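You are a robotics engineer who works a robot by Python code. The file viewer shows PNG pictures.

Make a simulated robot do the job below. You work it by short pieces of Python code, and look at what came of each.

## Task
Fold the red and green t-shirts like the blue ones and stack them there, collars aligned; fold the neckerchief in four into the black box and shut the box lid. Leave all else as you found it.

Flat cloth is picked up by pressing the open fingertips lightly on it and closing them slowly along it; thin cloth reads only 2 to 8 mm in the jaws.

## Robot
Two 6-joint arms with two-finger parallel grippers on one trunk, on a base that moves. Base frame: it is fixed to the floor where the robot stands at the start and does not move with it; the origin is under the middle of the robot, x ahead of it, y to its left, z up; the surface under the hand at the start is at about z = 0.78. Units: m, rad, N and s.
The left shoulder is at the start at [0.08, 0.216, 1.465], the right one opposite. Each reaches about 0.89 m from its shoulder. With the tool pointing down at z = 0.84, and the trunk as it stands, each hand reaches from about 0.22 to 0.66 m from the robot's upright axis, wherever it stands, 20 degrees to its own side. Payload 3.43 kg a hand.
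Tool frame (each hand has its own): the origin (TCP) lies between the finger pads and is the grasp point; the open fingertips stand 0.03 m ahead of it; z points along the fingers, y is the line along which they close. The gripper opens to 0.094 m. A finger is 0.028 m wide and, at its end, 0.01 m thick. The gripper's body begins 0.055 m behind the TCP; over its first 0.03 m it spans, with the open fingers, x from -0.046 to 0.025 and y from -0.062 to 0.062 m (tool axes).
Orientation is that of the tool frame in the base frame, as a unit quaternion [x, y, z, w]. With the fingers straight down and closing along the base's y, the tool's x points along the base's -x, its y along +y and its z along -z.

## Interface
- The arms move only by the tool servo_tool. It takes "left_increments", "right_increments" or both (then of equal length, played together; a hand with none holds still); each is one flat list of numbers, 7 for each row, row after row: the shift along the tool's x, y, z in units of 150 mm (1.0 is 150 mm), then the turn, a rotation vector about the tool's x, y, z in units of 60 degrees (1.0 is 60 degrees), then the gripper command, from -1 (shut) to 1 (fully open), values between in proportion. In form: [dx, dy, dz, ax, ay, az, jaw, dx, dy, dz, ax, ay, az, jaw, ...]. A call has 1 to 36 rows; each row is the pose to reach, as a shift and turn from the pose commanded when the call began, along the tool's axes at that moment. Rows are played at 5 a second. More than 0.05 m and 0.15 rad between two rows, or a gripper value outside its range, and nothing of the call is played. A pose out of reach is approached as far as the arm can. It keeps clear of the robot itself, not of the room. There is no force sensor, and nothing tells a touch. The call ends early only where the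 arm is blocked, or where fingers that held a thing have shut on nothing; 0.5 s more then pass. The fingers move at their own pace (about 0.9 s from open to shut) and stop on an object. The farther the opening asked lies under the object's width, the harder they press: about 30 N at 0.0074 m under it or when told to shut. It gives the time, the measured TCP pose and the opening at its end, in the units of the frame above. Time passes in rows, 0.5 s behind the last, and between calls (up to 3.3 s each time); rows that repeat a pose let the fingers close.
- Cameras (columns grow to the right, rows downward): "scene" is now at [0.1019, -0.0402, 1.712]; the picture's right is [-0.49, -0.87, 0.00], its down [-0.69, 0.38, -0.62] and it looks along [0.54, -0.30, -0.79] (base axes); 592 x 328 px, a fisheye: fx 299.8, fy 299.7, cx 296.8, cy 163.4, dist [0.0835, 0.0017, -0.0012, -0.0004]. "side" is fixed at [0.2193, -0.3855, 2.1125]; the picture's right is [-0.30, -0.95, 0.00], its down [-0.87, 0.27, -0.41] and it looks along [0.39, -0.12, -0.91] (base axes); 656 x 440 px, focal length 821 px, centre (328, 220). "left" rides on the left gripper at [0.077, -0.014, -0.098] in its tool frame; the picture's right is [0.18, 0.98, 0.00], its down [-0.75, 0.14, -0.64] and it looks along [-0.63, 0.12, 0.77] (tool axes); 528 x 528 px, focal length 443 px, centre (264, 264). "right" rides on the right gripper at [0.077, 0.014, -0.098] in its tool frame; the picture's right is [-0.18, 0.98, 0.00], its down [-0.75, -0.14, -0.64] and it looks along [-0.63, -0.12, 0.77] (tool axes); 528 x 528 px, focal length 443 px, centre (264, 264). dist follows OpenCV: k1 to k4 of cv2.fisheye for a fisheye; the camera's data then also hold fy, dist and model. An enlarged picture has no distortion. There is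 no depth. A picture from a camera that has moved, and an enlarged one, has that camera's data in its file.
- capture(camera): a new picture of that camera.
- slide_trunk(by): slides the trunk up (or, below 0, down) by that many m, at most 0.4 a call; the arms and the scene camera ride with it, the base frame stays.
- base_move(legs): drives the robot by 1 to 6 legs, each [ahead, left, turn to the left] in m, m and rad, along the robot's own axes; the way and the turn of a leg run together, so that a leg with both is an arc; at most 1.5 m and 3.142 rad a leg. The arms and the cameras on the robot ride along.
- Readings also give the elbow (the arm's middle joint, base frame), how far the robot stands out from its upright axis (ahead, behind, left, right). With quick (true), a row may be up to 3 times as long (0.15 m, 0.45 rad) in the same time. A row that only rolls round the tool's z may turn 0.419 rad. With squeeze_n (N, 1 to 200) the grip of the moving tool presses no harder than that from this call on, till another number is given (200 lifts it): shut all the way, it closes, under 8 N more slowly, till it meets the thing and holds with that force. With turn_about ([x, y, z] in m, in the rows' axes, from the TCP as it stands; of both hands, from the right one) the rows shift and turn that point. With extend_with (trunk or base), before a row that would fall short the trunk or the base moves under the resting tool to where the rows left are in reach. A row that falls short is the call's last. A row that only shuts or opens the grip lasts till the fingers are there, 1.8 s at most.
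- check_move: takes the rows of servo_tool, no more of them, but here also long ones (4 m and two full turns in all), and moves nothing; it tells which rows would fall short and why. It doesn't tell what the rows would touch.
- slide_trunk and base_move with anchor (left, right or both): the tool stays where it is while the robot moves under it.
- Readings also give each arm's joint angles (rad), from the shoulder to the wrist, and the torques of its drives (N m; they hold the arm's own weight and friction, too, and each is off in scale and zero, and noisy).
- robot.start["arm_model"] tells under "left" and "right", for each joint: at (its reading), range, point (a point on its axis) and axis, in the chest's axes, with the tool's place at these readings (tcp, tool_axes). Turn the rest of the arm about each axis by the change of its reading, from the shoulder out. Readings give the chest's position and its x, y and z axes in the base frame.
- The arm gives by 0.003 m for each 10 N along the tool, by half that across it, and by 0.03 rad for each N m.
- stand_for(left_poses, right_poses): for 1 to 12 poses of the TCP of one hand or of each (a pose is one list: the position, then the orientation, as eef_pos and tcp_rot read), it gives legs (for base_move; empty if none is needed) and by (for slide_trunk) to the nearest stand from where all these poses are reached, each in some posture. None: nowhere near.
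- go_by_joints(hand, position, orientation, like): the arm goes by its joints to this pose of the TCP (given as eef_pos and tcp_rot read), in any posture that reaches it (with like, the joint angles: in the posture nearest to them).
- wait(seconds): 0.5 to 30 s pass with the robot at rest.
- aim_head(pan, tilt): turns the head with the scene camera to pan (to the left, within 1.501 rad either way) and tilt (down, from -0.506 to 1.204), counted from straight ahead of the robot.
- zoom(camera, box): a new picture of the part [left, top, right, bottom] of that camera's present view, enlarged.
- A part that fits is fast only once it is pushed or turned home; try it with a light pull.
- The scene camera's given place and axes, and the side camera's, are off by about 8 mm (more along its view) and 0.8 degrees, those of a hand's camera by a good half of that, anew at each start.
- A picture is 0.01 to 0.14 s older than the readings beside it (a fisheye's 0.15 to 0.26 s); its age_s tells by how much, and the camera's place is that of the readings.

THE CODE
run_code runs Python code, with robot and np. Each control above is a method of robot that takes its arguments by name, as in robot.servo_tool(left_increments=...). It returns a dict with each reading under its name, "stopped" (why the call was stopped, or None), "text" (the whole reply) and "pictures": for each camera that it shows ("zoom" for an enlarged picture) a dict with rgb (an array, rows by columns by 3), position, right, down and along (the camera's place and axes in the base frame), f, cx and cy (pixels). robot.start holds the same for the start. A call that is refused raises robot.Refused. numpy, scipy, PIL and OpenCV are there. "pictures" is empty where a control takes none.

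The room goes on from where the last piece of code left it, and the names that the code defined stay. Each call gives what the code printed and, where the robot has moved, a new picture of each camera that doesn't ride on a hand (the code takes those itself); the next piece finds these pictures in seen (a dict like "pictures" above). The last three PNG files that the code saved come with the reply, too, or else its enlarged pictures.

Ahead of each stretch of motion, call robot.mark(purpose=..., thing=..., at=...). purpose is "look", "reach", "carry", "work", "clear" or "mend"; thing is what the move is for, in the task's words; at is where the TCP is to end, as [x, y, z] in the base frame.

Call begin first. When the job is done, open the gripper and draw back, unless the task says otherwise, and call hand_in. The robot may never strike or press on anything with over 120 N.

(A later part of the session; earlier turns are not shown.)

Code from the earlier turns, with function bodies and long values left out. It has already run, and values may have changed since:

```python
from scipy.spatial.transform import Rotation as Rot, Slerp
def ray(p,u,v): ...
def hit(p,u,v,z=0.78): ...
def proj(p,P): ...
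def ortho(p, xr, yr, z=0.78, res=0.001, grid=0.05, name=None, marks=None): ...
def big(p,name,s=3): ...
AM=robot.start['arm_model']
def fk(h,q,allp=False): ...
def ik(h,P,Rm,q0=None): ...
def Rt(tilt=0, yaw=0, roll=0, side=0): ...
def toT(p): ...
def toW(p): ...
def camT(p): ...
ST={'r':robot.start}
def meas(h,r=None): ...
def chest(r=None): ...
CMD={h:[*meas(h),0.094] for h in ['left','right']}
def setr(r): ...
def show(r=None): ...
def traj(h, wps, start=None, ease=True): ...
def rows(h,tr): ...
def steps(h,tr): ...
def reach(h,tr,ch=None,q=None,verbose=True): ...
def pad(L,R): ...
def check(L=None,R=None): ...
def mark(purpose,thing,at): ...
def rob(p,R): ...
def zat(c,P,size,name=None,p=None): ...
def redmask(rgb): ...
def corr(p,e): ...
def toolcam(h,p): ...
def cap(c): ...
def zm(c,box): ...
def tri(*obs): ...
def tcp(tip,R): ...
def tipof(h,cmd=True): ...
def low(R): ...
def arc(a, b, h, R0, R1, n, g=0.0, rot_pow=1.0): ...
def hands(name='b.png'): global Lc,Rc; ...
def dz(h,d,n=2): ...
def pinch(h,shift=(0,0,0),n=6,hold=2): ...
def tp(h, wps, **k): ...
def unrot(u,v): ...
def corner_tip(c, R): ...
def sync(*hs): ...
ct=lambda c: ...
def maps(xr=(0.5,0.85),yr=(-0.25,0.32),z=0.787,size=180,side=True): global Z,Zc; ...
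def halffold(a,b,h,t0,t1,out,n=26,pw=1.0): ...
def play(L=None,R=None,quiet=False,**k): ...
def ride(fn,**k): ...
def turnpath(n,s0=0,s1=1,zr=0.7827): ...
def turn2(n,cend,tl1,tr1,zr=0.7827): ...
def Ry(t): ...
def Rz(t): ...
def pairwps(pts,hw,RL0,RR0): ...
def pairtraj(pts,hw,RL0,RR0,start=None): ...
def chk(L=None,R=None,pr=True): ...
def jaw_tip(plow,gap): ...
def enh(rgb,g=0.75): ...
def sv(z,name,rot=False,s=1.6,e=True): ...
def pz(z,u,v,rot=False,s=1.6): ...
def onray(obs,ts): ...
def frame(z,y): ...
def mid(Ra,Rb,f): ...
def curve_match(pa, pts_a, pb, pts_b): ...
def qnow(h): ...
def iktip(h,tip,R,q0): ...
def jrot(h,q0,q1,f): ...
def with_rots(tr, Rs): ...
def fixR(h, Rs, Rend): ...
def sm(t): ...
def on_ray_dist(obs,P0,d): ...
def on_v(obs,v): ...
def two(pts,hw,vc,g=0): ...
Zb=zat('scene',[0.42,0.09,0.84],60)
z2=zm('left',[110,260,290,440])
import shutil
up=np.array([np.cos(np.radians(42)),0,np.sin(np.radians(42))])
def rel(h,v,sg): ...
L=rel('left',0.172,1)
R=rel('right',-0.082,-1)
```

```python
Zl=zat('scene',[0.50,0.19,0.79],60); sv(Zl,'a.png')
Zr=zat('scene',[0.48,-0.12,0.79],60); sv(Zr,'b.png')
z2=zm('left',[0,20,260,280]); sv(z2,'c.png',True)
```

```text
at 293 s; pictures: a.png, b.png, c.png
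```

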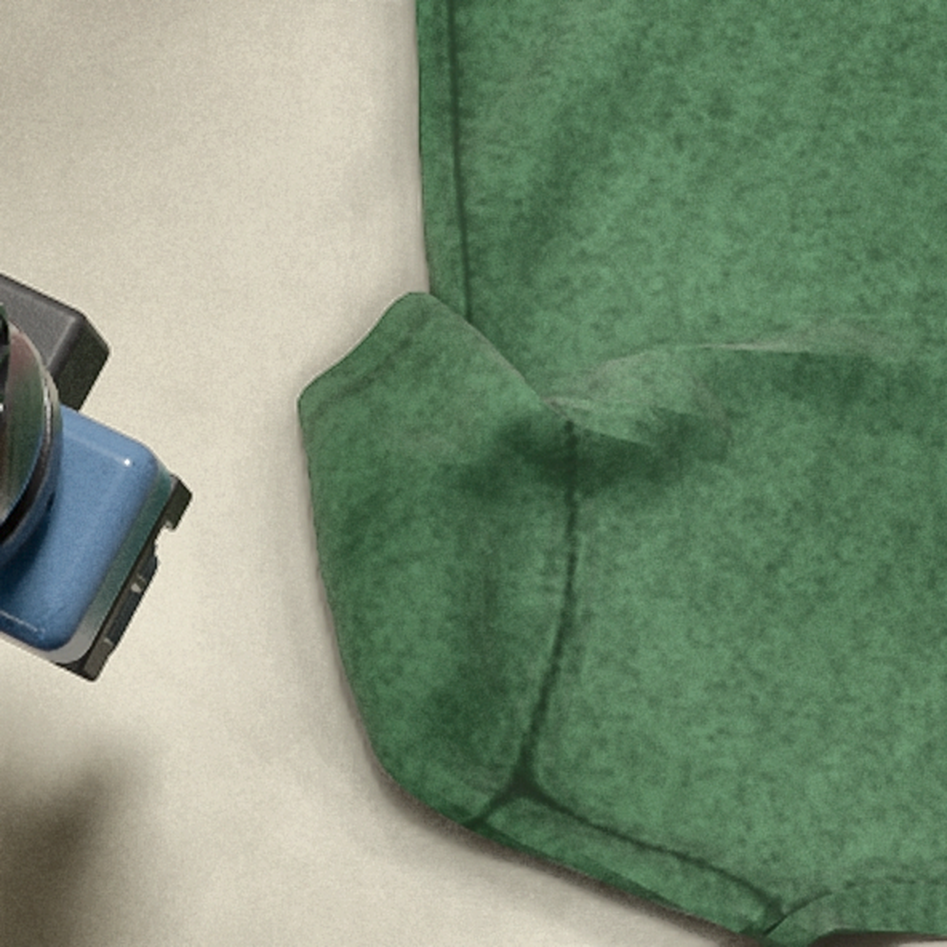

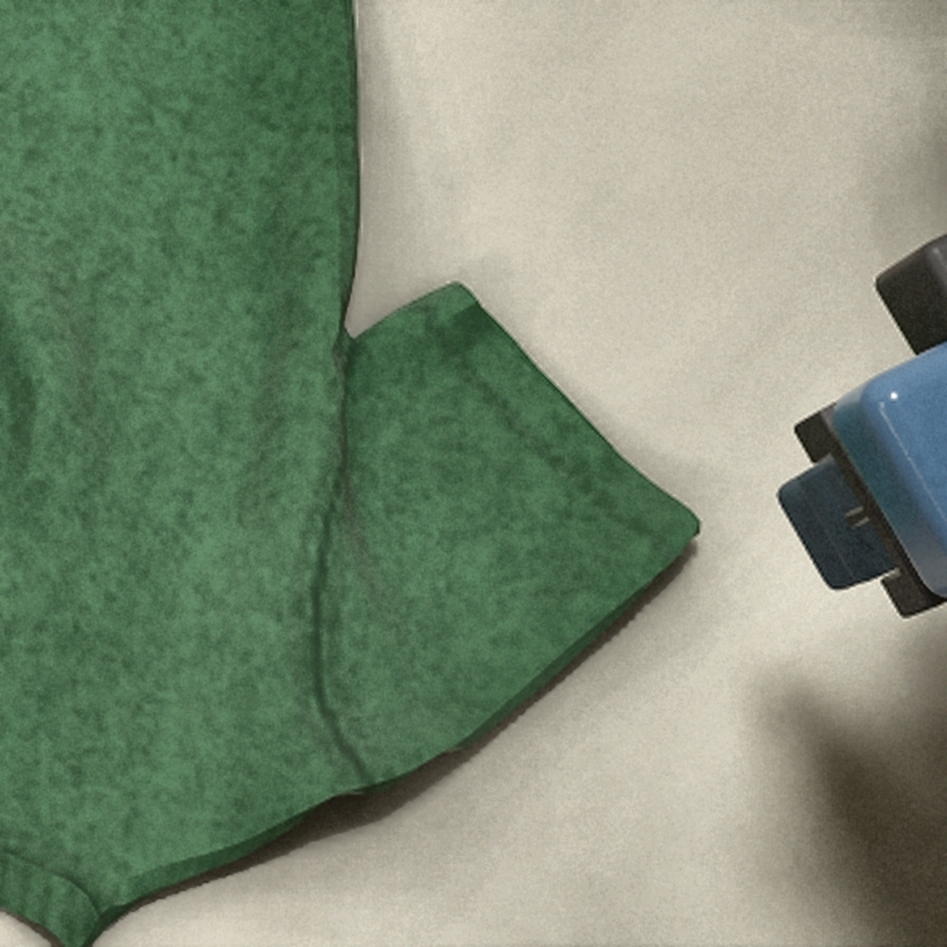

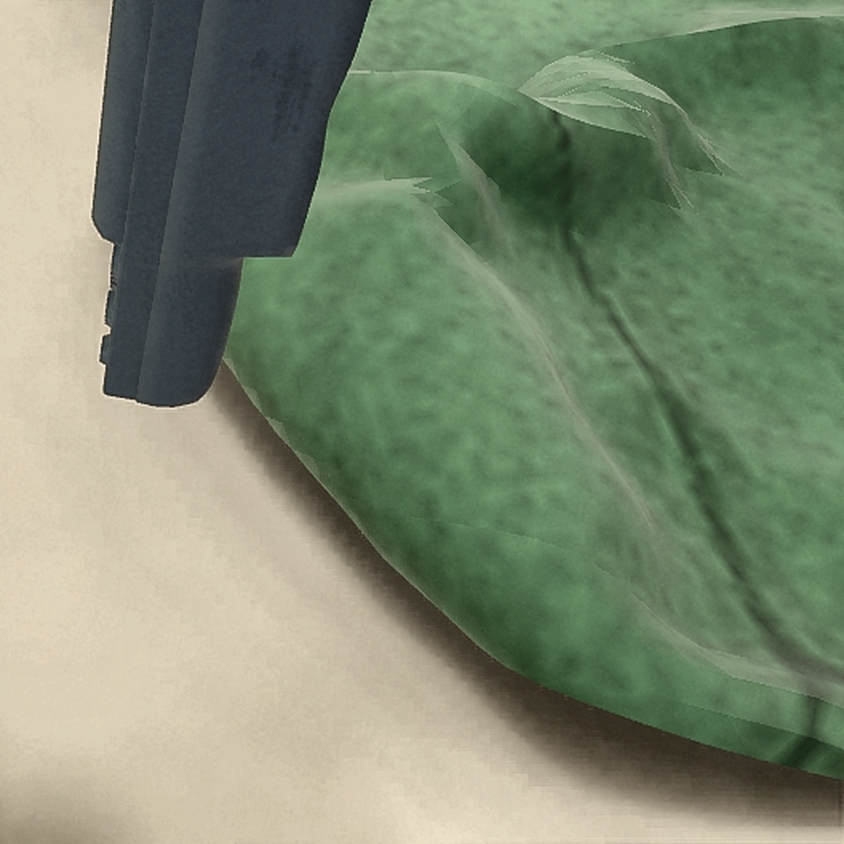

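```python
def fkpts(h,q):
    m=AM[h]; pts=[np.array(p,float) for p in m['point']]+[np.array(m['tcp'],float)]; ax=[np.array(a,float) for a in m['axis']]; T=np.array(m['tool_axes'],float).T
    for i in range(7):
        if i==2: continue
        Rj=Rot.from_rotvec(ax[i]*(q[i]-m['at'][i])).as_matrix(); o=pts[i].copy()
        for j in range(i+1,8): pts[j]=o+Rj@(pts[j]-o)
        for j in range(i+1,7): ax[j]=Rj@ax[j]
        T=Rj@T
    return pts,T
def caps(h,q,ch):
    c,C=ch; P,T=fkpts(h,q); P=[c+C@p for p in P]; T=C@T; t=P[7]
    cam=t+T@np.array([0.077,0,-0.098])
    return [(P[1],P[3],0.06),(P[3],P[5],0.05),(P[5],t-0.1*T[:,2],0.052),(t-0.075*T[:,2]-0.035*T[:,1],t-0.075*T[:,2]+0.035*T[:,1],0.04),(t-0.06*T[:,2],t+0.02*T[:,2],0.02),(cam,t-0.14*T[:,2],0.025)]
def segd(a,b,c,d):
    s=np.linspace(0,1,12)[:,None]; A=a+(b-a)*s; B=c+(d-c)*s
    return np.min(np.linalg.norm(A[:,None]-B[None],axis=2))
def clear(ql,qr,ch):
    return min(segd(a,b,c,d)-r-s for a,b,r in caps('left',ql,ch) for c,d,s in caps('right',qr,ch))
def stand(u0,v0,hd,zc): return np.array([u0,v0,zc]),Rz(hd)
def ikc(h,tip,R,ch,q0):
    c,C=ch; return ik(h,C.T@(tcp(tip,R)-c),C.T@R,q0)
def Rx(a): return Rot.from_euler('x',a,degrees=True).as_matrix()
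print(Rz(30).round(2)); print([np.round(p,3) for p in caps('left',qnow('left'),chest())[1][:2]], toT(ST['r']['left_elbow']))
def keyposes(tf,tn):
    # (left tip, left R, right tip, right R); Rx(+) leans the fingers toward +v
    return [([0.75,0.205,0.787],Rt(tf,0),[0.54,0.227,0.785],Rt(tn,-44)),
            ([0.75,0.205,0.80],Rt(tf,0),[0.508,0.255,0.83],Rt(tn,-35)),
            ([0.75,0.145,0.845],Rt(tf,0),[0.508,0.145,0.905],Rt(tn,0)),
            ([0.75,0.085,0.80],Rx(15)@Rt(tf,0),[0.508,0.03,0.80],Rx(20)@Rt(tn,30)),
            ([0.75,-0.09,0.787],Rt(tf,0),[0.495,-0.148,0.785],Rt(tn,35)),
            ([0.75,-0.033,0.845],Rt(tf,0),[0.49,-0.033,0.92],Rt(tn,0)),
            ([0.75,0.025,0.80],Rx(-15)@Rt(tf,0),[0.49,0.10,0.81],Rx(-20)@Rt(tn,-30))]
res=[]
for u0 in (0.10,):
  for v0 in (0.15,0.22,0.29):
    for hd in (-20,-30,-40):
      for zc in (1.28,1.36):
        ch=stand(u0,v0,hd,zc); ql,qr=qnow('left'),qnow('right'); e=0; cl=[]; q4=9
        for a,Ra,b,Rb in keyposes(24,12):
            ql,e1=ikc('left',a,Ra,ch,ql); qr,e2=ikc('right',b,Rb,ch,qr); e=max(e,e1,e2); cl.append(clear(ql,qr,ch)); q4=min(q4,ql[3])
        print(u0,v0,hd,zc,round(e,3),round(q4,2),np.round(cl,2))
```

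```text
[[ 0.87 -0.5   0.  ]
 [ 0.5   0.87  0.  ]
 [ 0.    0.    1.  ]]
[array([0.084, 0.34 , 1.142]), array([0.4  , 0.295, 1.119])] [0.08533308 0.33963549 1.142     ]
0.1 0.15 -20 1.28 0.038 0.91 [-0.09 -0.08 -0.05  0.06  0.1   0.02 -0.08]
0.1 0.15 -20 1.36 0.0 0.35 [-0.09 -0.08 -0.04  0.07  0.1   0.02 -0.09]
0.1 0.15 -30 1.28 0.033 1.17 [-0.09 -0.07 -0.06  0.05  0.09  0.01 -0.08]
0.1 0.15 -30 1.36 0.0 0.86 [-0.08 -0.07 -0.05  0.07  0.1   0.01 -0.1 ]
0.1 0.15 -40 1.28 0.026 1.37 [-0.08 -0.07 -0.06  0.04  0.09  0.   -0.09]
0.1 0.15 -40 1.36 0.0 1.12 [-0.07 -0.06 -0.06  0.07  0.1   0.01 -0.09]
0.1 0.22 -20 1.28 0.082 0.05 [-0.08 -0.08 -0.03  0.08  0.1   0.07  0.04]
0.1 0.22 -20 1.36 0.051 0.05 [-0.08 -0.09 -0.02  0.09  0.1   0.05  0.06]
0.1 0.22 -30 1.28 0.033 0.8 [-0.09 -0.09 -0.03  0.07  0.1   0.03 -0.06]
0.1 0.22 -30 1.36 0.079 0.05 [-0.09 -0.09 -0.03  0.08  0.1   0.05  0.08]
0.1 0.22 -40 1.28 0.026 1.1 [-0.09 -0.09 -0.04  0.06  0.1   0.02 -0.06]
0.1 0.22 -40 1.36 0.0 0.76 [-0.09 -0.09 -0.04  0.08  0.1   0.02 -0.08]
0.1 0.29 -20 1.28 0.046 0.22 [-0.07 -0.06 -0.    0.09  0.1   0.06 -0.05]
0.1 0.29 -20 1.36 0.075 0.05 [-0.07 -0.06  0.    0.09  0.1   0.06  0.05]
0.1 0.29 -30 1.28 0.078 0.05 [-0.07 -0.07 -0.01  0.08  0.1   0.07  0.05]
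0.1 0.29 -30 1.36 0.047 0.05 [-0.07 -0.07 -0.    0.09  0.1   0.06  0.06]
0.1 0.29 -40 1.28 0.024 0.64 [-0.07 -0.07 -0.02  0.08  0.1   0.04 -0.04]
0.1 0.29 -40 1.36 0.075 0.05 [-0.07 -0.07 -0.01  0.09  0.1   0.06  0.08]
at 293 s; pictures: none, as the robot has not moved
```

```python
print(robot.start['stands out'])
def keyA(sg,tf,tn,vc=0.056):
    # sg=+1: left flap; far hand is the opposite one
    V=lambda x: vc+sg*x
    K=[([0.75,V(0.149),0.787],Rt(tf,0),[0.535,V(0.175),0.785],Rt(tn,-40*sg)),
       ([0.75,V(0.149),0.80],Rt(tf,0),[0.505,V(0.2),0.83],Rt(tn,-35*sg)),
       ([0.75,V(0.089),0.845],Rx(8*sg)@Rt(tf,0),[0.505,V(0.12),0.895],Rx(-10*sg)@Rt(tn,-15*sg)),
       ([0.75,V(0.03),0.797],Rx(20*sg)@Rt(tf,0),[0.505,V(0.06),0.895],Rx(-10*sg)@Rt(tn,0)),
       ([0.72,V(-0.15),0.86],Rx(20*sg)@Rt(tf,0),[0.505,V(-0.026),0.80],Rx(15*sg)@Rt(tn,30*sg))]
    return [(b,Rb,a,Ra) if sg>0 else (a,Ra,b,Rb) for a,Ra,b,Rb in K]
for u0,v0,hd in [(0.14,0.056,0),(0.12,0.056,0),(0.12,-0.02,10),(0.12,-0.06,15),(0.10,-0.06,20)]:
  for zc in (1.30,1.34):
    for tf,tn in ((26,15),(30,25)):
        ch=stand(u0,v0,hd,zc); ql,qr=qnow('left'),qnow('right'); e=[]; cl=[]; q4=9
        for a,Ra,b,Rb in keyA(1,tf,tn):
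            ql,e1=ikc('left',a,Ra,ch,ql); qr,e2=ikc('right',b,Rb,ch,qr); e.append(max(e1,e2)); cl.append(clear(ql,qr,ch)); q4=min(q4,qr[3])
        print(u0,v0,hd,zc,tf,tn,np.round(e,3),round(q4,2),np.round(cl,2))
```

```text
[0.68, 0.33, 0.31, 0.57]
0.14 0.056 0 1.3 26 15 [0.   0.   0.   0.   0.01] 0.96 [0.04 0.07 0.05 0.05 0.01]
0.14 0.056 0 1.3 30 25 [0. 0. 0. 0. 0.] 1.01 [ 0.06  0.08  0.06  0.05 -0.01]
0.14 0.056 0 1.34 26 15 [0. 0. 0. 0. 0.] 0.78 [0.05 0.07 0.06 0.05 0.  ]
0.14 0.056 0 1.34 30 25 [0. 0. 0. 0. 0.] 0.83 [ 0.06  0.09  0.06  0.05 -0.01]
0.12 0.056 0 1.3 26 15 [0.    0.    0.    0.    0.005] 0.84 [0.04 0.07 0.05 0.05 0.01]
0.12 0.056 0 1.3 30 25 [0. 0. 0. 0. 0.] 0.9 [ 0.06  0.08  0.06  0.05 -0.01]
0.12 0.056 0 1.34 26 15 [0. 0. 0. 0. 0.] 0.61 [0.05 0.07 0.06 0.05 0.  ]
0.12 0.056 0 1.34 30 25 [0. 0. 0. 0. 0.] 0.69 [ 0.06  0.09  0.06  0.05 -0.01]
0.12 -0.02 10 1.3 26 15 [0.    0.    0.006 0.002 0.   ] 0.72 [0.05 0.08 0.07 0.07 0.03]
0.12 -0.02 10 1.3 30 25 [0. 0. 0. 0. 0.] 0.78 [0.06 0.09 0.07 0.07 0.01]
0.12 -0.02 10 1.34 26 15 [0. 0. 0. 0. 0.] 0.37 [0.05 0.08 0.07 0.07 0.03]
0.12 -0.02 10 1.34 30 25 [0. 0. 0. 0. 0.] 0.5 [0.06 0.09 0.08 0.07 0.02]
0.12 -0.06 15 1.3 26 15 [0.    0.    0.009 0.003 0.   ] 0.6 [0.05 0.08 0.08 0.08 0.04]
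0.12 -0.06 15 1.3 30 25 [0. 0. 0. 0. 0.] 0.67 [0.06 0.09 0.08 0.08 0.03]
0.12 -0.06 15 1.34 26 15 [0.005 0.    0.06  0.086 0.173] 0.05 [0.05 0.09 0.1  0.1  0.15]
0.12 -0.06 15 1.34 30 25 [0.002 0.    0.    0.    0.   ] 0.22 [0.06 0.09 0.08 0.08 0.03]
0.1 -0.06 20 1.3 26 15 [0.    0.    0.005 0.    0.   ] 0.68 [0.05 0.08 0.07 0.07 0.03]
0.1 -0.06 20 1.3 30 25 [0. 0. 0. 0. 0.] 0.74 [0.06 0.09 0.08 0.07 0.02]
0.1 -0.06 20 1.34 26 15 [0.001 0.    0.    0.    0.   ] 0.22 [0.05 0.09 0.07 0.07 0.04]
0.1 -0.06 20 1.34 30 25 [0. 0. 0. 0. 0.] 0.41 [0.06 0.09 0.08 0.07 0.02]
at 293 s; pictures: none, as the robot has not moved
```

```python
ch=stand(0.13,0.056,0,1.33)
for h in ('left','right'):
    t=tipof(h)+np.array([0.078,-0.062,0]); print(h,t.round(3),ikc(h,t,CMD[h][1],ch,qnow(h)), ikc(h,tipof(h),CMD[h][1],ch,qnow(h))[1])
```

```text
left [0.518 0.23  0.885] (array([-0.15508677, -0.14184248,  0.        ,  2.31190055, -0.02965046,
       -1.98713   , -0.29579361]), np.float64(0.0024631936800398246)) 6.762605317556367e-09
right [ 0.518 -0.264  0.885] (array([ 0.37252541, -0.10095747,  0.        ,  2.26815525,  0.06968447,
       -1.98713   , -0.77436448]), np.float64(0.0039264163295952845)) 4.1621992315141683e-10
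at 293 s; pictures: none, as the robot has not moved
```

```python
mark('reach','green t-shirt, left sleeve and hem',[0.535,0.23,0.81])
r=ride(robot.base_move,legs=[[0.078,-0.062,-0.008]],anchor='both'); show()
r=ride(robot.slide_trunk,by=-0.17,anchor='both'); show(); print(r['robot x, y, heading'],r['stands out'])
for h in CMD: CMD[h][:2]=meas(h)
maps((0.30,0.85),(-0.27,0.37),0.785,230,False)
```

```text
left at [0.4353 0.2964 0.9164] off cmd [0. 0. 0.] rot err [-0.1  0.2 -0.4] gap 0.0365 tq [2.9, -0.03, -0.13, 7.22, 0.18, 0.06, 0.23]
right at [ 0.4336 -0.2     0.9154] off cmd [0. 0. 0.] rot err [0.2 0.3 0.4] gap 0.0345 tq [-0.4, 0.94, -0.22, 7.56, 0.13, 0.2, -0.01]
stopped None | chest [0.13  0.057 1.503] clock 296.1
left at [0.4357 0.2961 0.917 ] off cmd [0. 0. 0.] rot err [ 0.1  0.2 -0.4] gap 0.0365 tq [2.46, 1.06, 0.14, 6.67, 0.06, 0.07, 0.15]
right at [ 0.434  -0.2004  0.9156] off cmd [0. 0. 0.] rot err [0.2 0.3 0.4] gap 0.0345 tq [-0.54, 2.05, 0.01, 6.85, 0.11, 0.27, 0.02]
stopped None | chest [0.131 0.056 1.333] clock 299.3
[0.1415, 0.0258, -0.205] [0.34, 0.34, 0.37, 0.36]
at 299 s; pictures: scene, side, a.png
```

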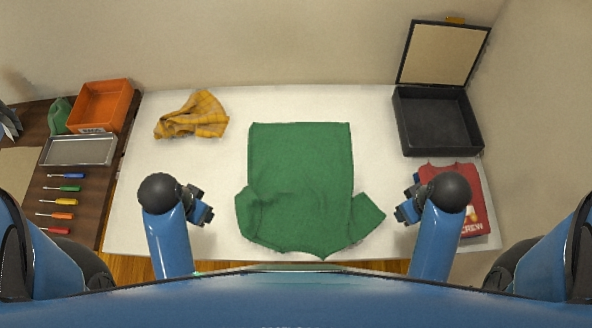

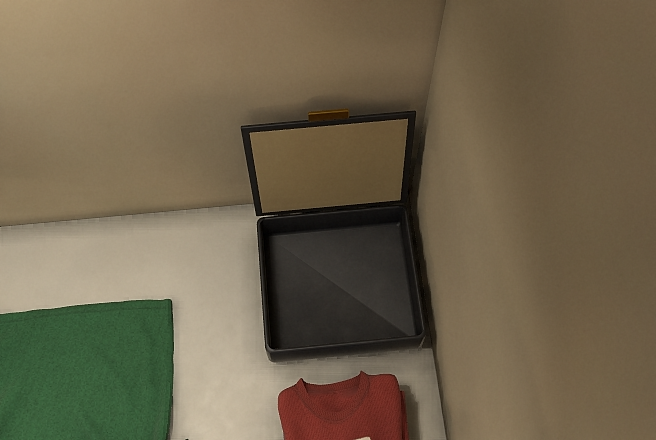

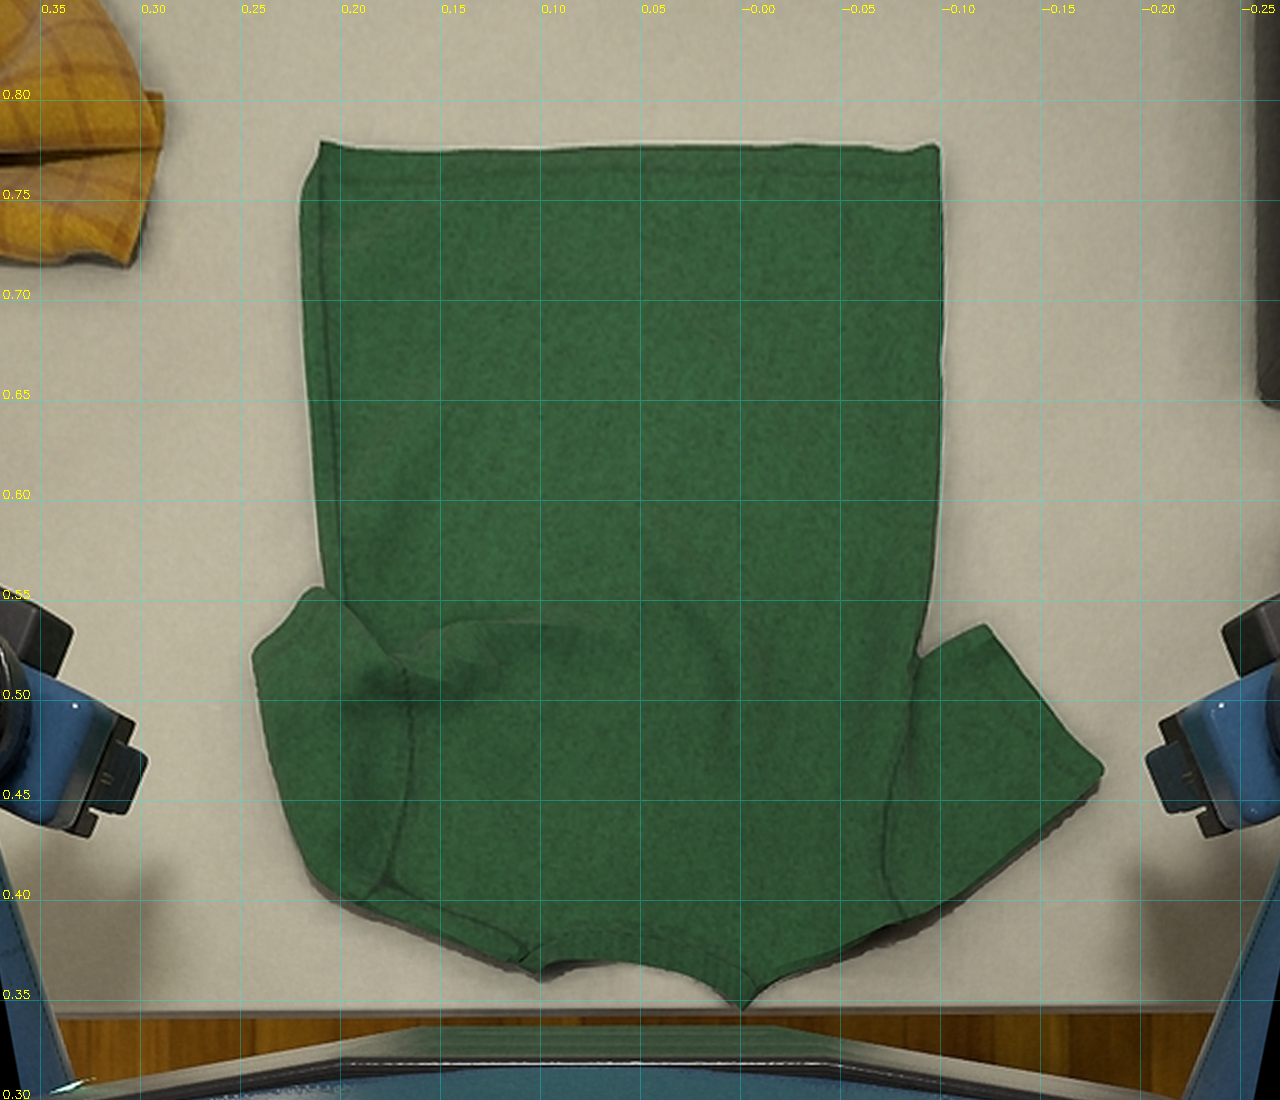

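```python
def minclear(L,R):
    L,R=pad(L,R); ch=chest(); ql,qr=qnow('left'),qnow('right'); o=[]; E=0
    L=L or [tuple(CMD['left'])]*len(R); R=R or [tuple(CMD['right'])]*len(L)
    c,C=ch
    for a,b in zip(L,R):
        ql,e1=ik('left',C.T@(a[0]-c),C.T@a[1],ql); qr,e2=ik('right',C.T@(b[0]-c),C.T@b[1],qr); o.append(clear(ql,qr,ch)); E=max(E,e1,e2)
    print('clear',np.round(o,2),'ik',round(E,4)); return min(o)
RLg=Rt(18,-44); RRg=Rt(28,0)
tL=corner_tip([0.5335,0.2235,0.7815],RLg); tR=corner_tip([0.742,0.210,0.781],RRg)
L=tp('left',[(tL+[-0.01,0.01,0.06],RLg,0.034,9),(tL+[0,0,0.03],RLg,0.034,6)])
R=tp('right',[([0.62,0.0,0.87],Rt(22,8),0.036,7),(tR+[-0.01,-0.02,0.045],RRg,0.036,5),(tR+[0,0,0.025],RRg,0.036,3)])
if minclear(L,R)>0.02 and chk(L,R):
    mark('reach','green t-shirt, left sleeve and hem',tcp(tL,RLg)); play(L,R); hands()
    Za=zat('scene',[0.62,0.2,0.8],150); sv(Za,'a.png')
```

```text
clear [0.28 0.29 0.29 0.26 0.22 0.18 0.15 0.12 0.1  0.07 0.05 0.04 0.04 0.03
 0.03] ik 0.0
every row is in reach
left at [0.5357 0.2215 0.8432] off cmd [ 0.   0.1 -0.8] rot err [-0.2  0.1 -0. ] gap 0.0335 tq [2.79, 5.6, -0.23, 7.21, 0.36, 0.09, 0.18]
right at [0.7393 0.2095 0.8374] off cmd [-0.1 -0.5 -1.2] rot err [-0.1  0.2  0.3] gap 0.0345 tq [-0.61, 18.87, -0.23, 8.27, -0.17, 0.35, -0.02]
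stopped None | chest [0.131 0.056 1.333] clock 303.7
at 304 s; pictures: scene, side, b.png, a.png
```

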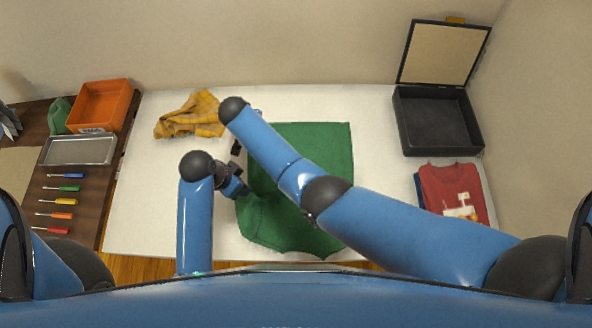

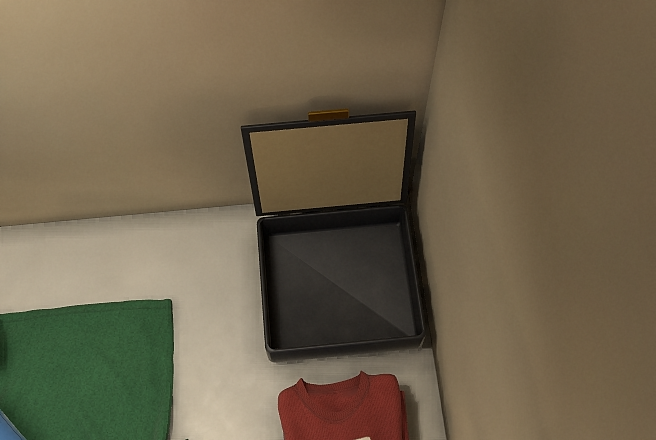

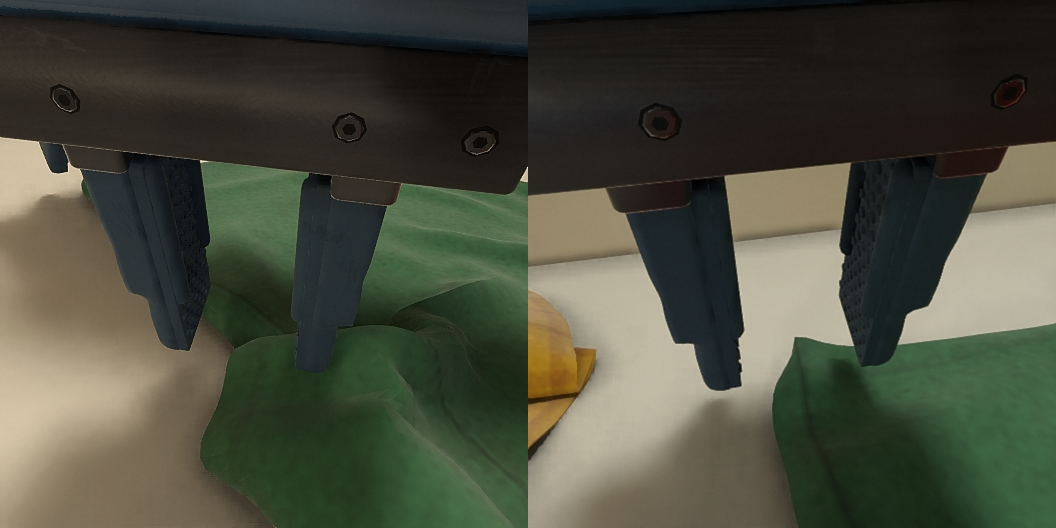

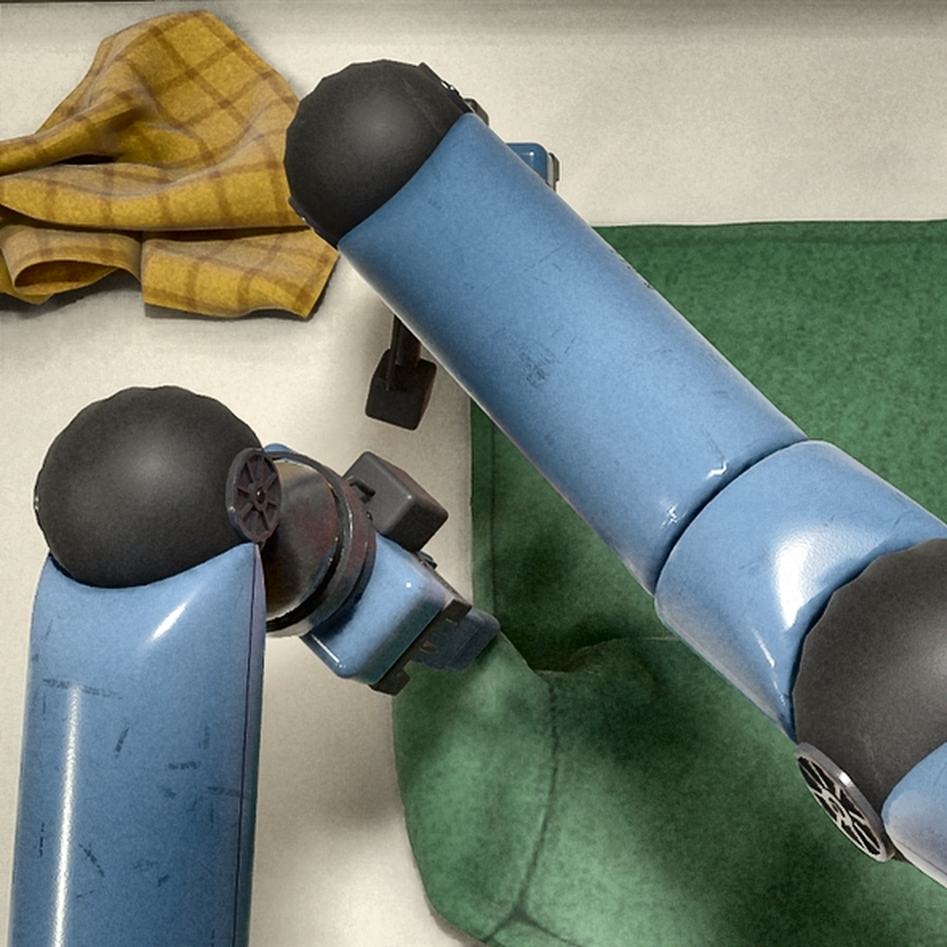

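```python
print('A',tri(pz(Zl,298,400),pz(Lc,202,452,True,1)), tri(pz(Zl,303,388),pz(Lc,204,438,True,1)))
print('B',tri(pz(Zl,405,296),pz(Lc,233,349,True,1)), tri(pz(Zl,428,293),pz(Lc,250,341,True,1)))
print('hem',[hit(*pz(Rc,a-528,b,True,1),0.785).round(4) for a,b in [(795,338),(773,400),(780,450),(790,520)]])
z2=zm('left',[180,30,380,230]); sv(z2,'a.png',True)
```

```text
A (array([0.5216, 0.2437, 0.7904]), [0.9, 0.9]) (array([0.5238, 0.2419, 0.7937]), [0.7, 0.7])
B (array([0.5526, 0.214 , 0.7945]), [1.1, 1.1]) (array([0.5525, 0.2068, 0.7959]), [0.5, 0.5])
hem [array([0.7955, 0.2042, 0.785 ]), array([0.7578, 0.2184, 0.785 ]), array([0.7346, 0.219 , 0.785 ]), array([0.7112, 0.2197, 0.785 ])]
at 304 s; pictures: a.png
```

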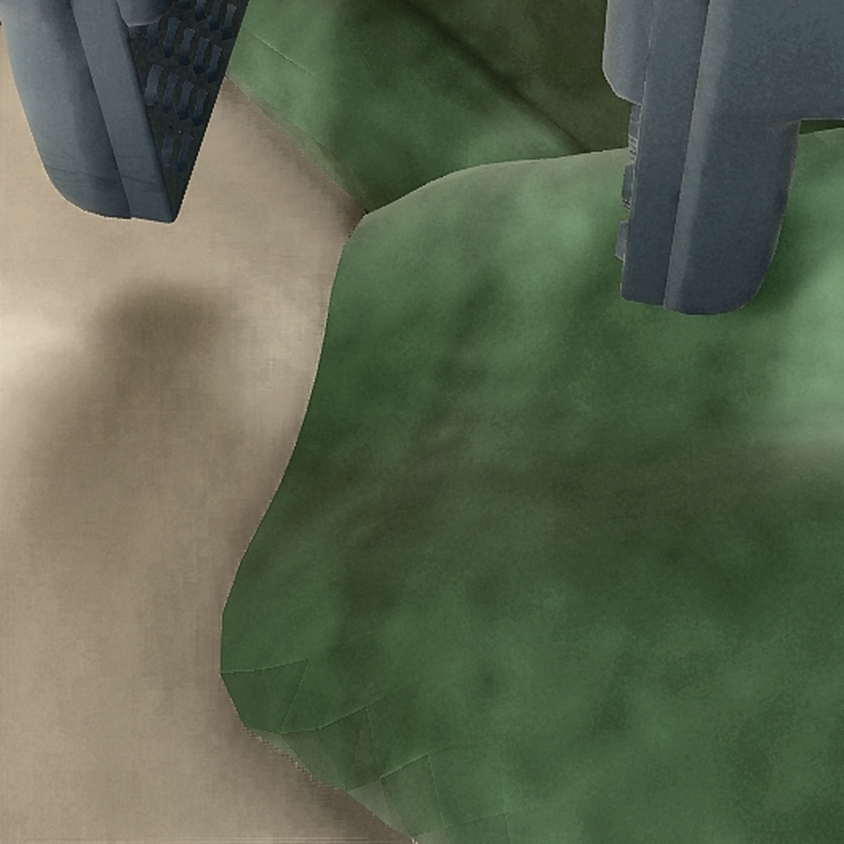

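```python
tL=corner_tip([0.535,0.2215,0.783],RLg); tR=corner_tip([0.742,0.2095,0.7815],RRg)
L=tp('left',[(tL,RLg,0.034,4),(None,None,0.034,1),(tL+[0,0,0.0005],RLg,0,6),(None,None,0,2)])
R=tp('right',[(tR,RRg,0.036,4),(None,None,0.036,1),(tR+[0,0,0.0005],RRg,0,6),(None,None,0,2)])
mark('reach','green t-shirt, left sleeve and hem',tcp(tL,RLg)); play(L,R)
hands()
print(ST['r']['left_finger_gap'],ST['r']['right_finger_gap'])
```

```text
left at [0.5368 0.2185 0.8161] off cmd [-0.5 -0.8  0.1] rot err [ 0.1  0.2 -0.1] gap 0.003 tq [2.8, 4.23, -0.05, 6.38, 0.15, 0.02, 0.24]
right at [0.739  0.2093 0.8149] off cmd [-0.4 -0.2  0.3] rot err [-0.3  0.1  0.1] gap 0.0025 tq [-0.84, 17.62, -0.03, 6.54, -0.01, 0.19, 0.02]
stopped None | chest [0.13  0.056 1.333] clock 308.2
0.003 0.0025
at 308 s; pictures: scene, side, b.png
```

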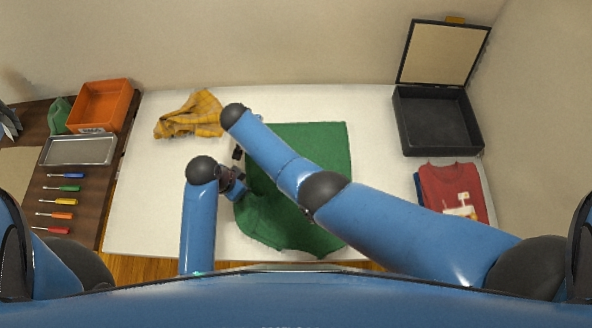

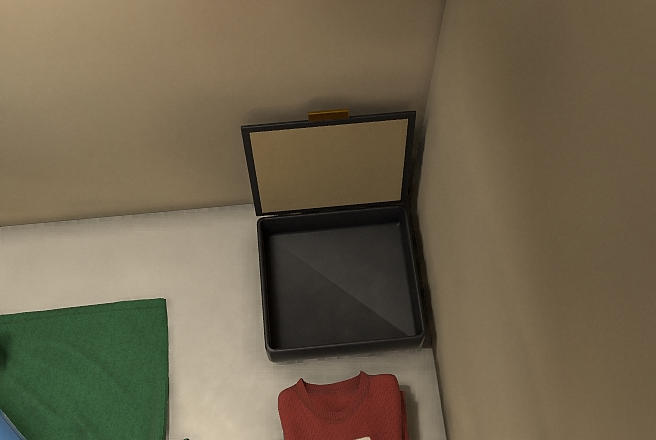

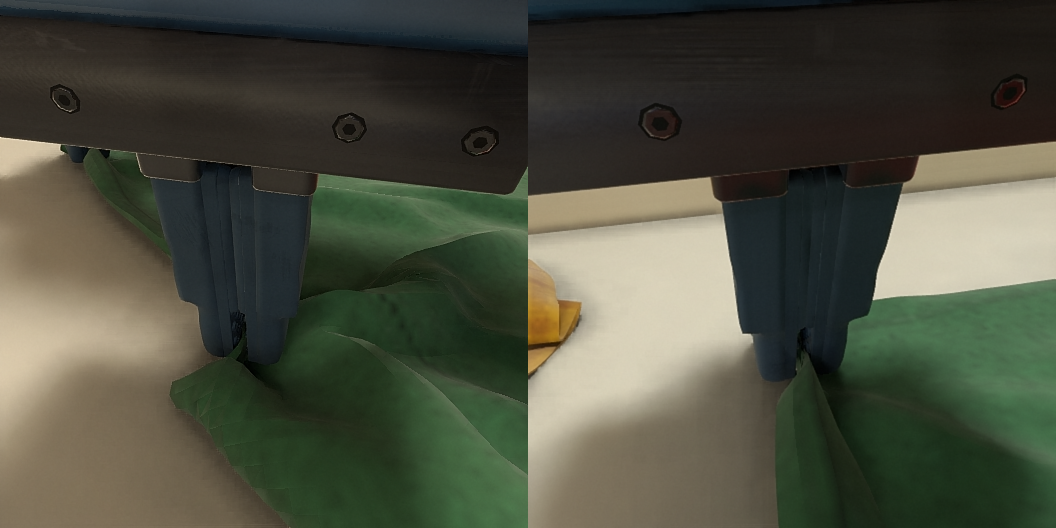

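```python
L=tp('left',[([0.528,0.228,0.825],Rt(18,-42),0,3),([0.505,0.246,0.85],Rt(18,-33),0,5)])
R=tp('right',[(tipof('right')+[0,-0.003,0.012],RRg,0,8)])
if minclear(L,R)>0.02 and chk(L,R):
    mark('work','green t-shirt, left sleeve',L[-1][0]); play(L,R); hands()
    Za=zat('scene',[0.52,0.14,0.8],150); sv(Za,'a.png')
```

```text
clear [0.03 0.04 0.04 0.05 0.05 0.06 0.06 0.06] ik 0.0
every row is in reach
left at [0.4973 0.2513 0.8778] off cmd [ 0.1  0.3 -0.7] rot err [-0.2 -0.  -0.3] gap 0.003 tq [2.77, 3.07, 0.09, 7.32, 0.26, -0.01, 0.19]
right at [0.7393 0.2062 0.8253] off cmd [-0.1 -0.3 -1.3] rot err [-0.3  0.2  0.1] gap 0.0025 tq [-0.61, 19.7, 0.04, 7.66, -0.35, 0.44, 0.01]
stopped None | chest [0.131 0.056 1.333] clock 310.2
at 311 s; pictures: scene, side, b.png, a.png
```

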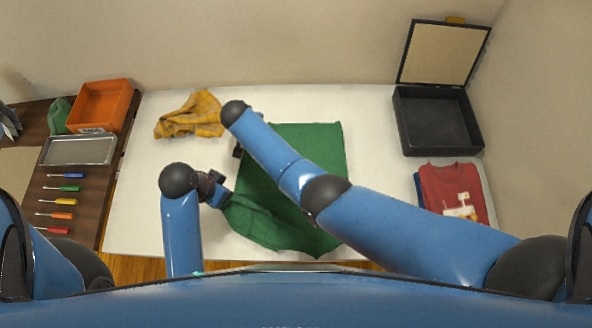

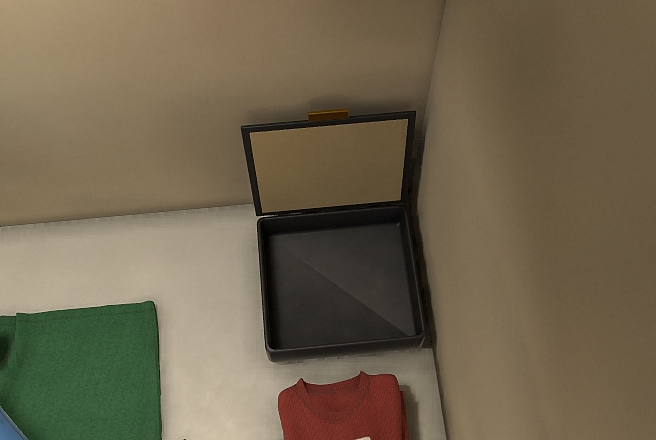

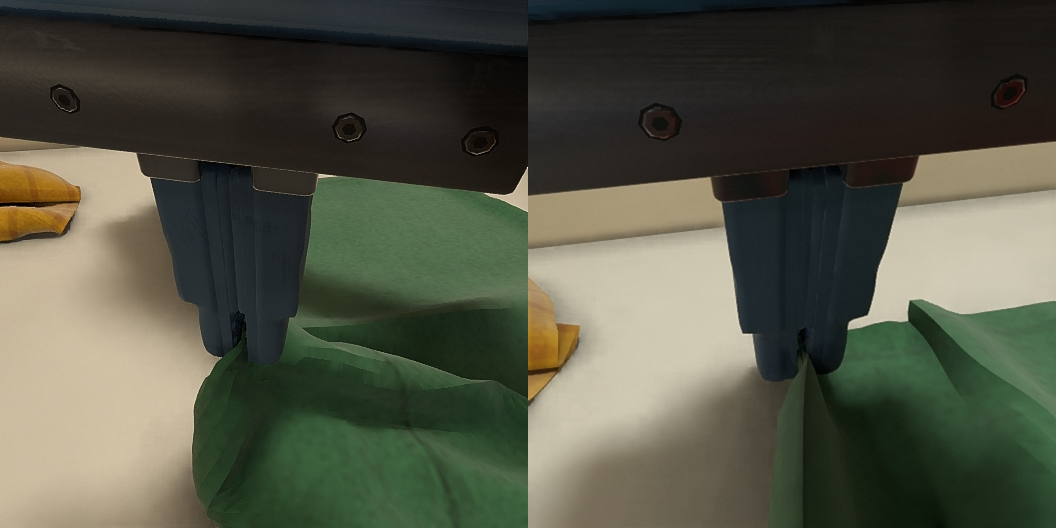

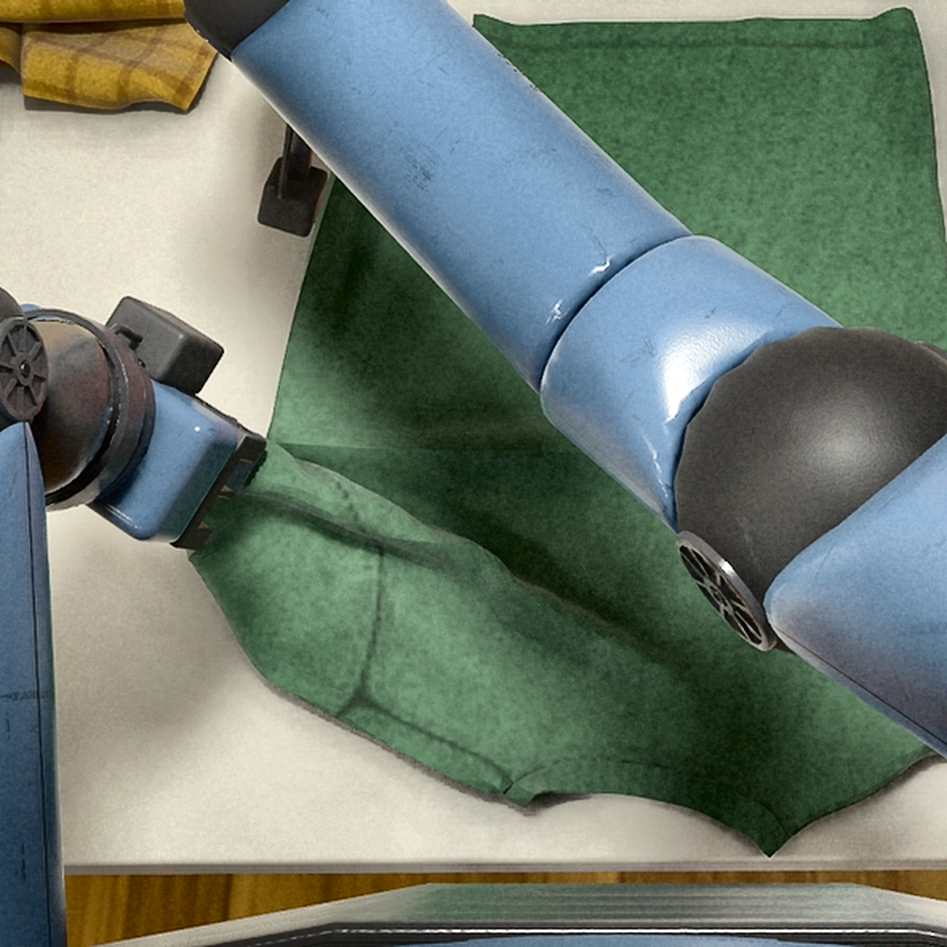

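```python
maps((0.30,0.85),(-0.27,0.37),0.785,230,True)
z2=zm('left',[150,0,380,230]); sv(z2,'b.png',True)
```

```text
at 311 s; pictures: a.png, c.png, b.png
```

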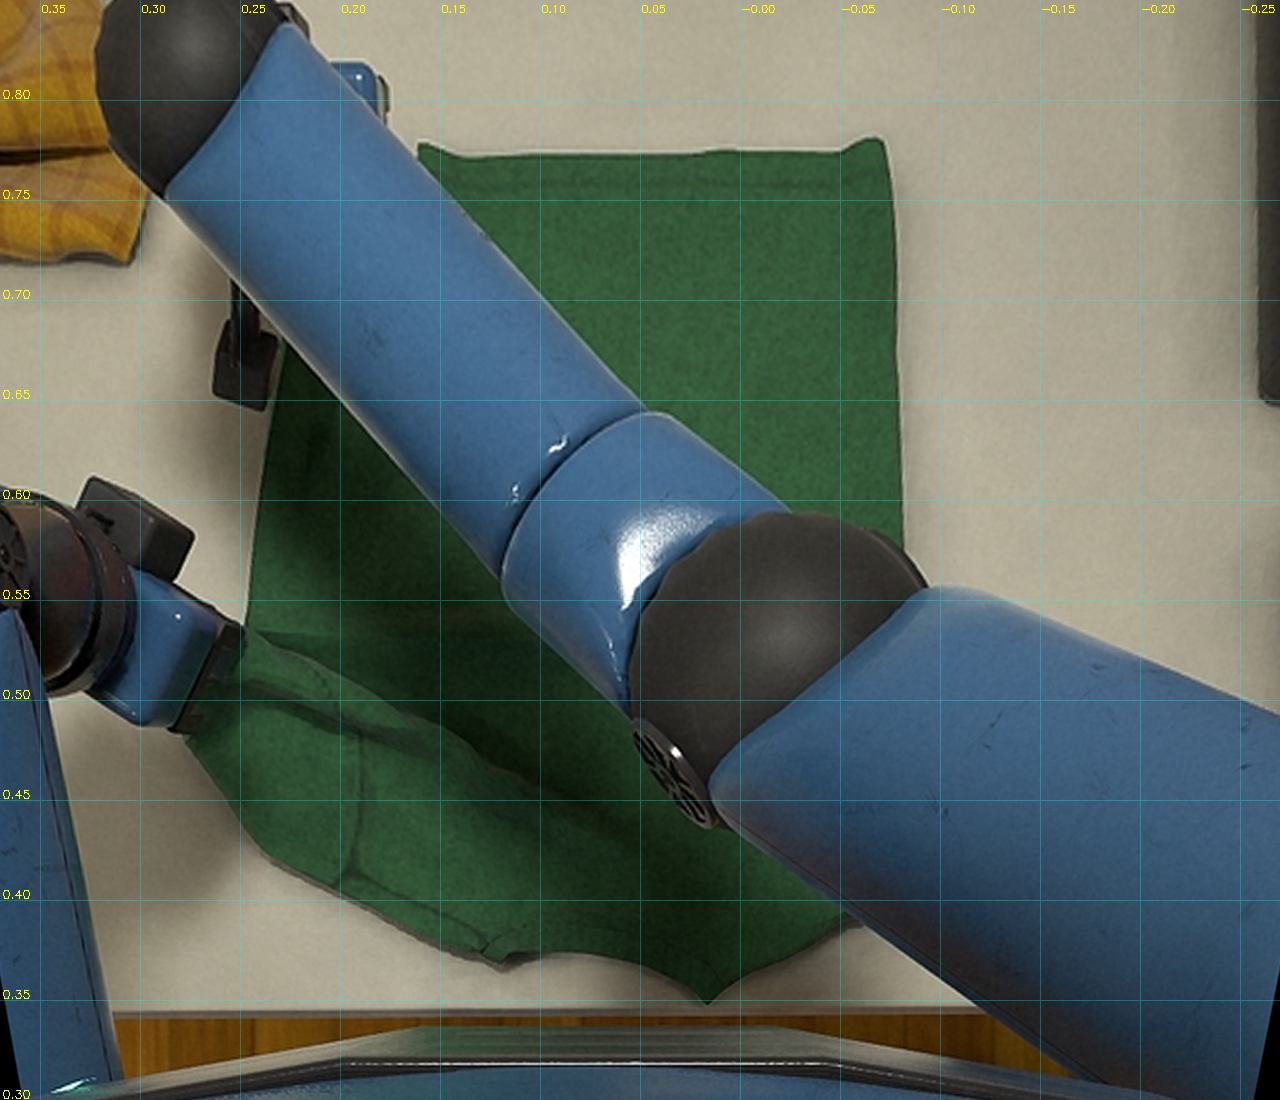

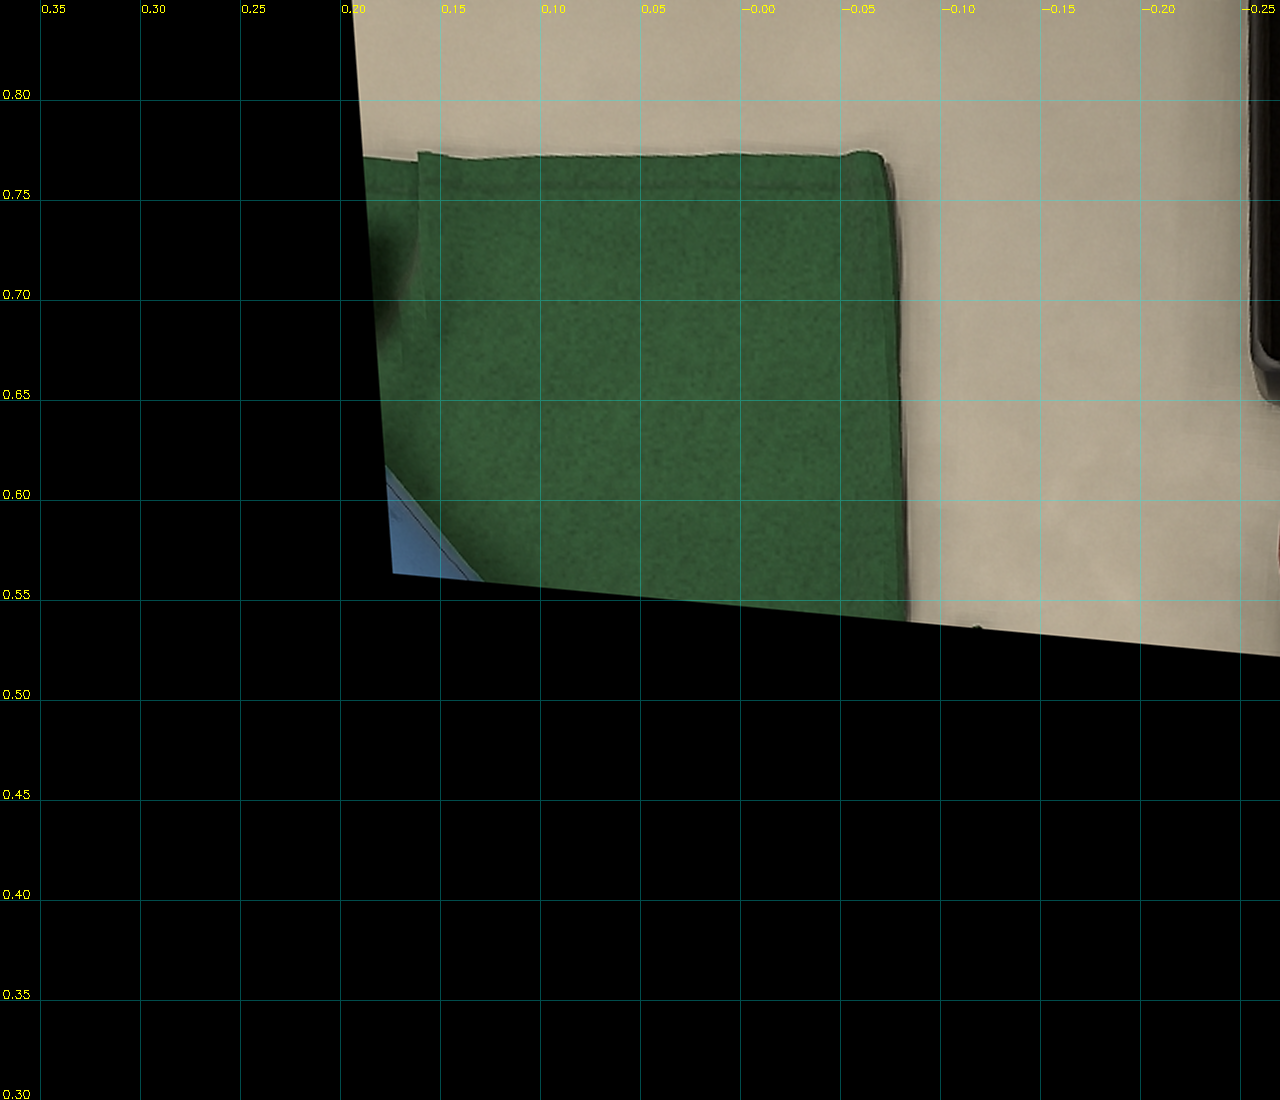

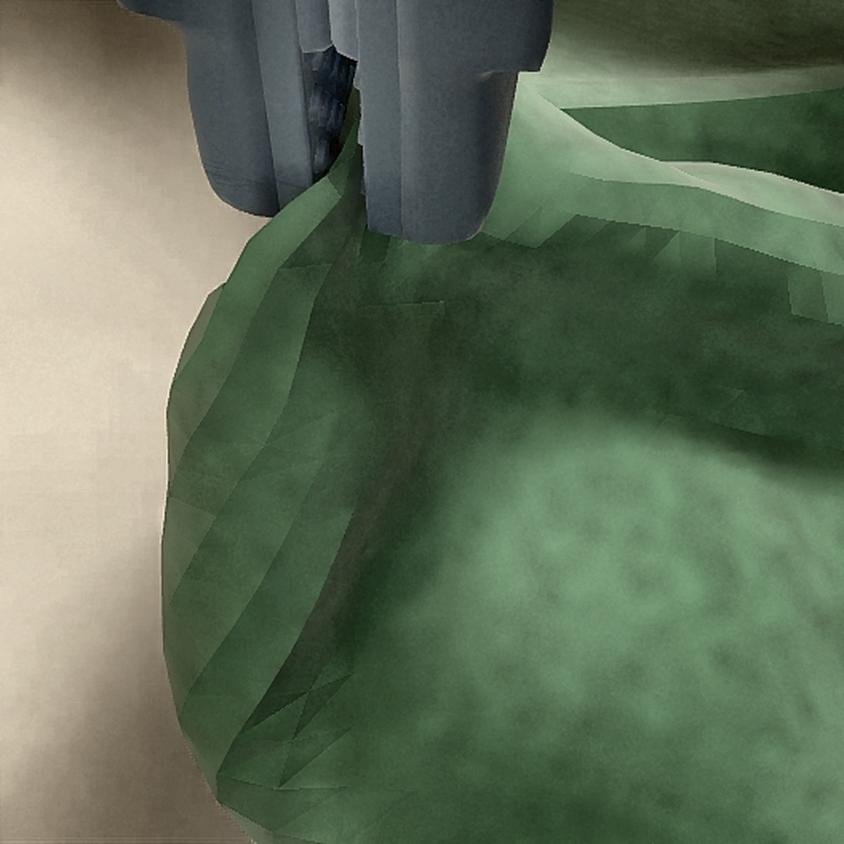

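```python
def relwps(a,R,d,g=0.018,slide=0.035,rise=0.006):
    yv=R[:,1]*np.sign(R[2,1]); b=np.array(a)+yv*g/2
    return [(b,R,g,2),(b,R,g,1),(b+np.array(d)*slide+[0,0,rise],R,g,3)]
Rh=Rx(24)@Rt(28,0); aH=np.array([0.755,0.127,0.801])
R=tp('right',[([0.754,0.196,0.821],Rx(4)@Rt(28,0),0,3),([0.754,0.168,0.83],Rx(12)@Rt(28,0),0,3),([0.755,0.14,0.816],Rx(20)@Rt(28,0),0,3),(aH,Rh,0,3)])
L=tp('left',[([0.505,0.222,0.868],Rt(20,-26),0,3),([0.505,0.19,0.878],Rx(-3)@Rt(22,-16),0,3),([0.506,0.16,0.879],Rx(-5)@Rt(22,-6),0,3),([0.507,0.14,0.874],Rx(-5)@Rt(22,0),0,3)])
if minclear(L,R)>0.02 and chk(L,R):
    mark('work','green t-shirt, left side fold',R[-1][0]); play(L,R); hands()
    maps((0.30,0.85),(-0.27,0.37),0.785,230,True)
```

```text
clear [0.06 0.06 0.06 0.06 0.06 0.06 0.06 0.06 0.06 0.06 0.05 0.05] ik 0.0
every row is in reach
left at [0.4958 0.142  0.9013] off cmd [ 0.1 -0.4 -0.4] rot err [ 0.   0.3 -0.1] gap 0.003 tq [3.34, 3.44, 0.31, 7.48, 0.03, 0.2, 0.21]
right at [0.7406 0.1159 0.8244] off cmd [-0.3 -0.3 -0.8] rot err [0.  0.2 0.1] gap 0.0025 tq [-0.62, 14.99, -0.09, 8.63, 0.22, 0.77, 0.07]
stopped None | chest [0.131 0.057 1.333] clock 313.5
at 314 s; pictures: scene, side, b.png, a.png, c.png
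```

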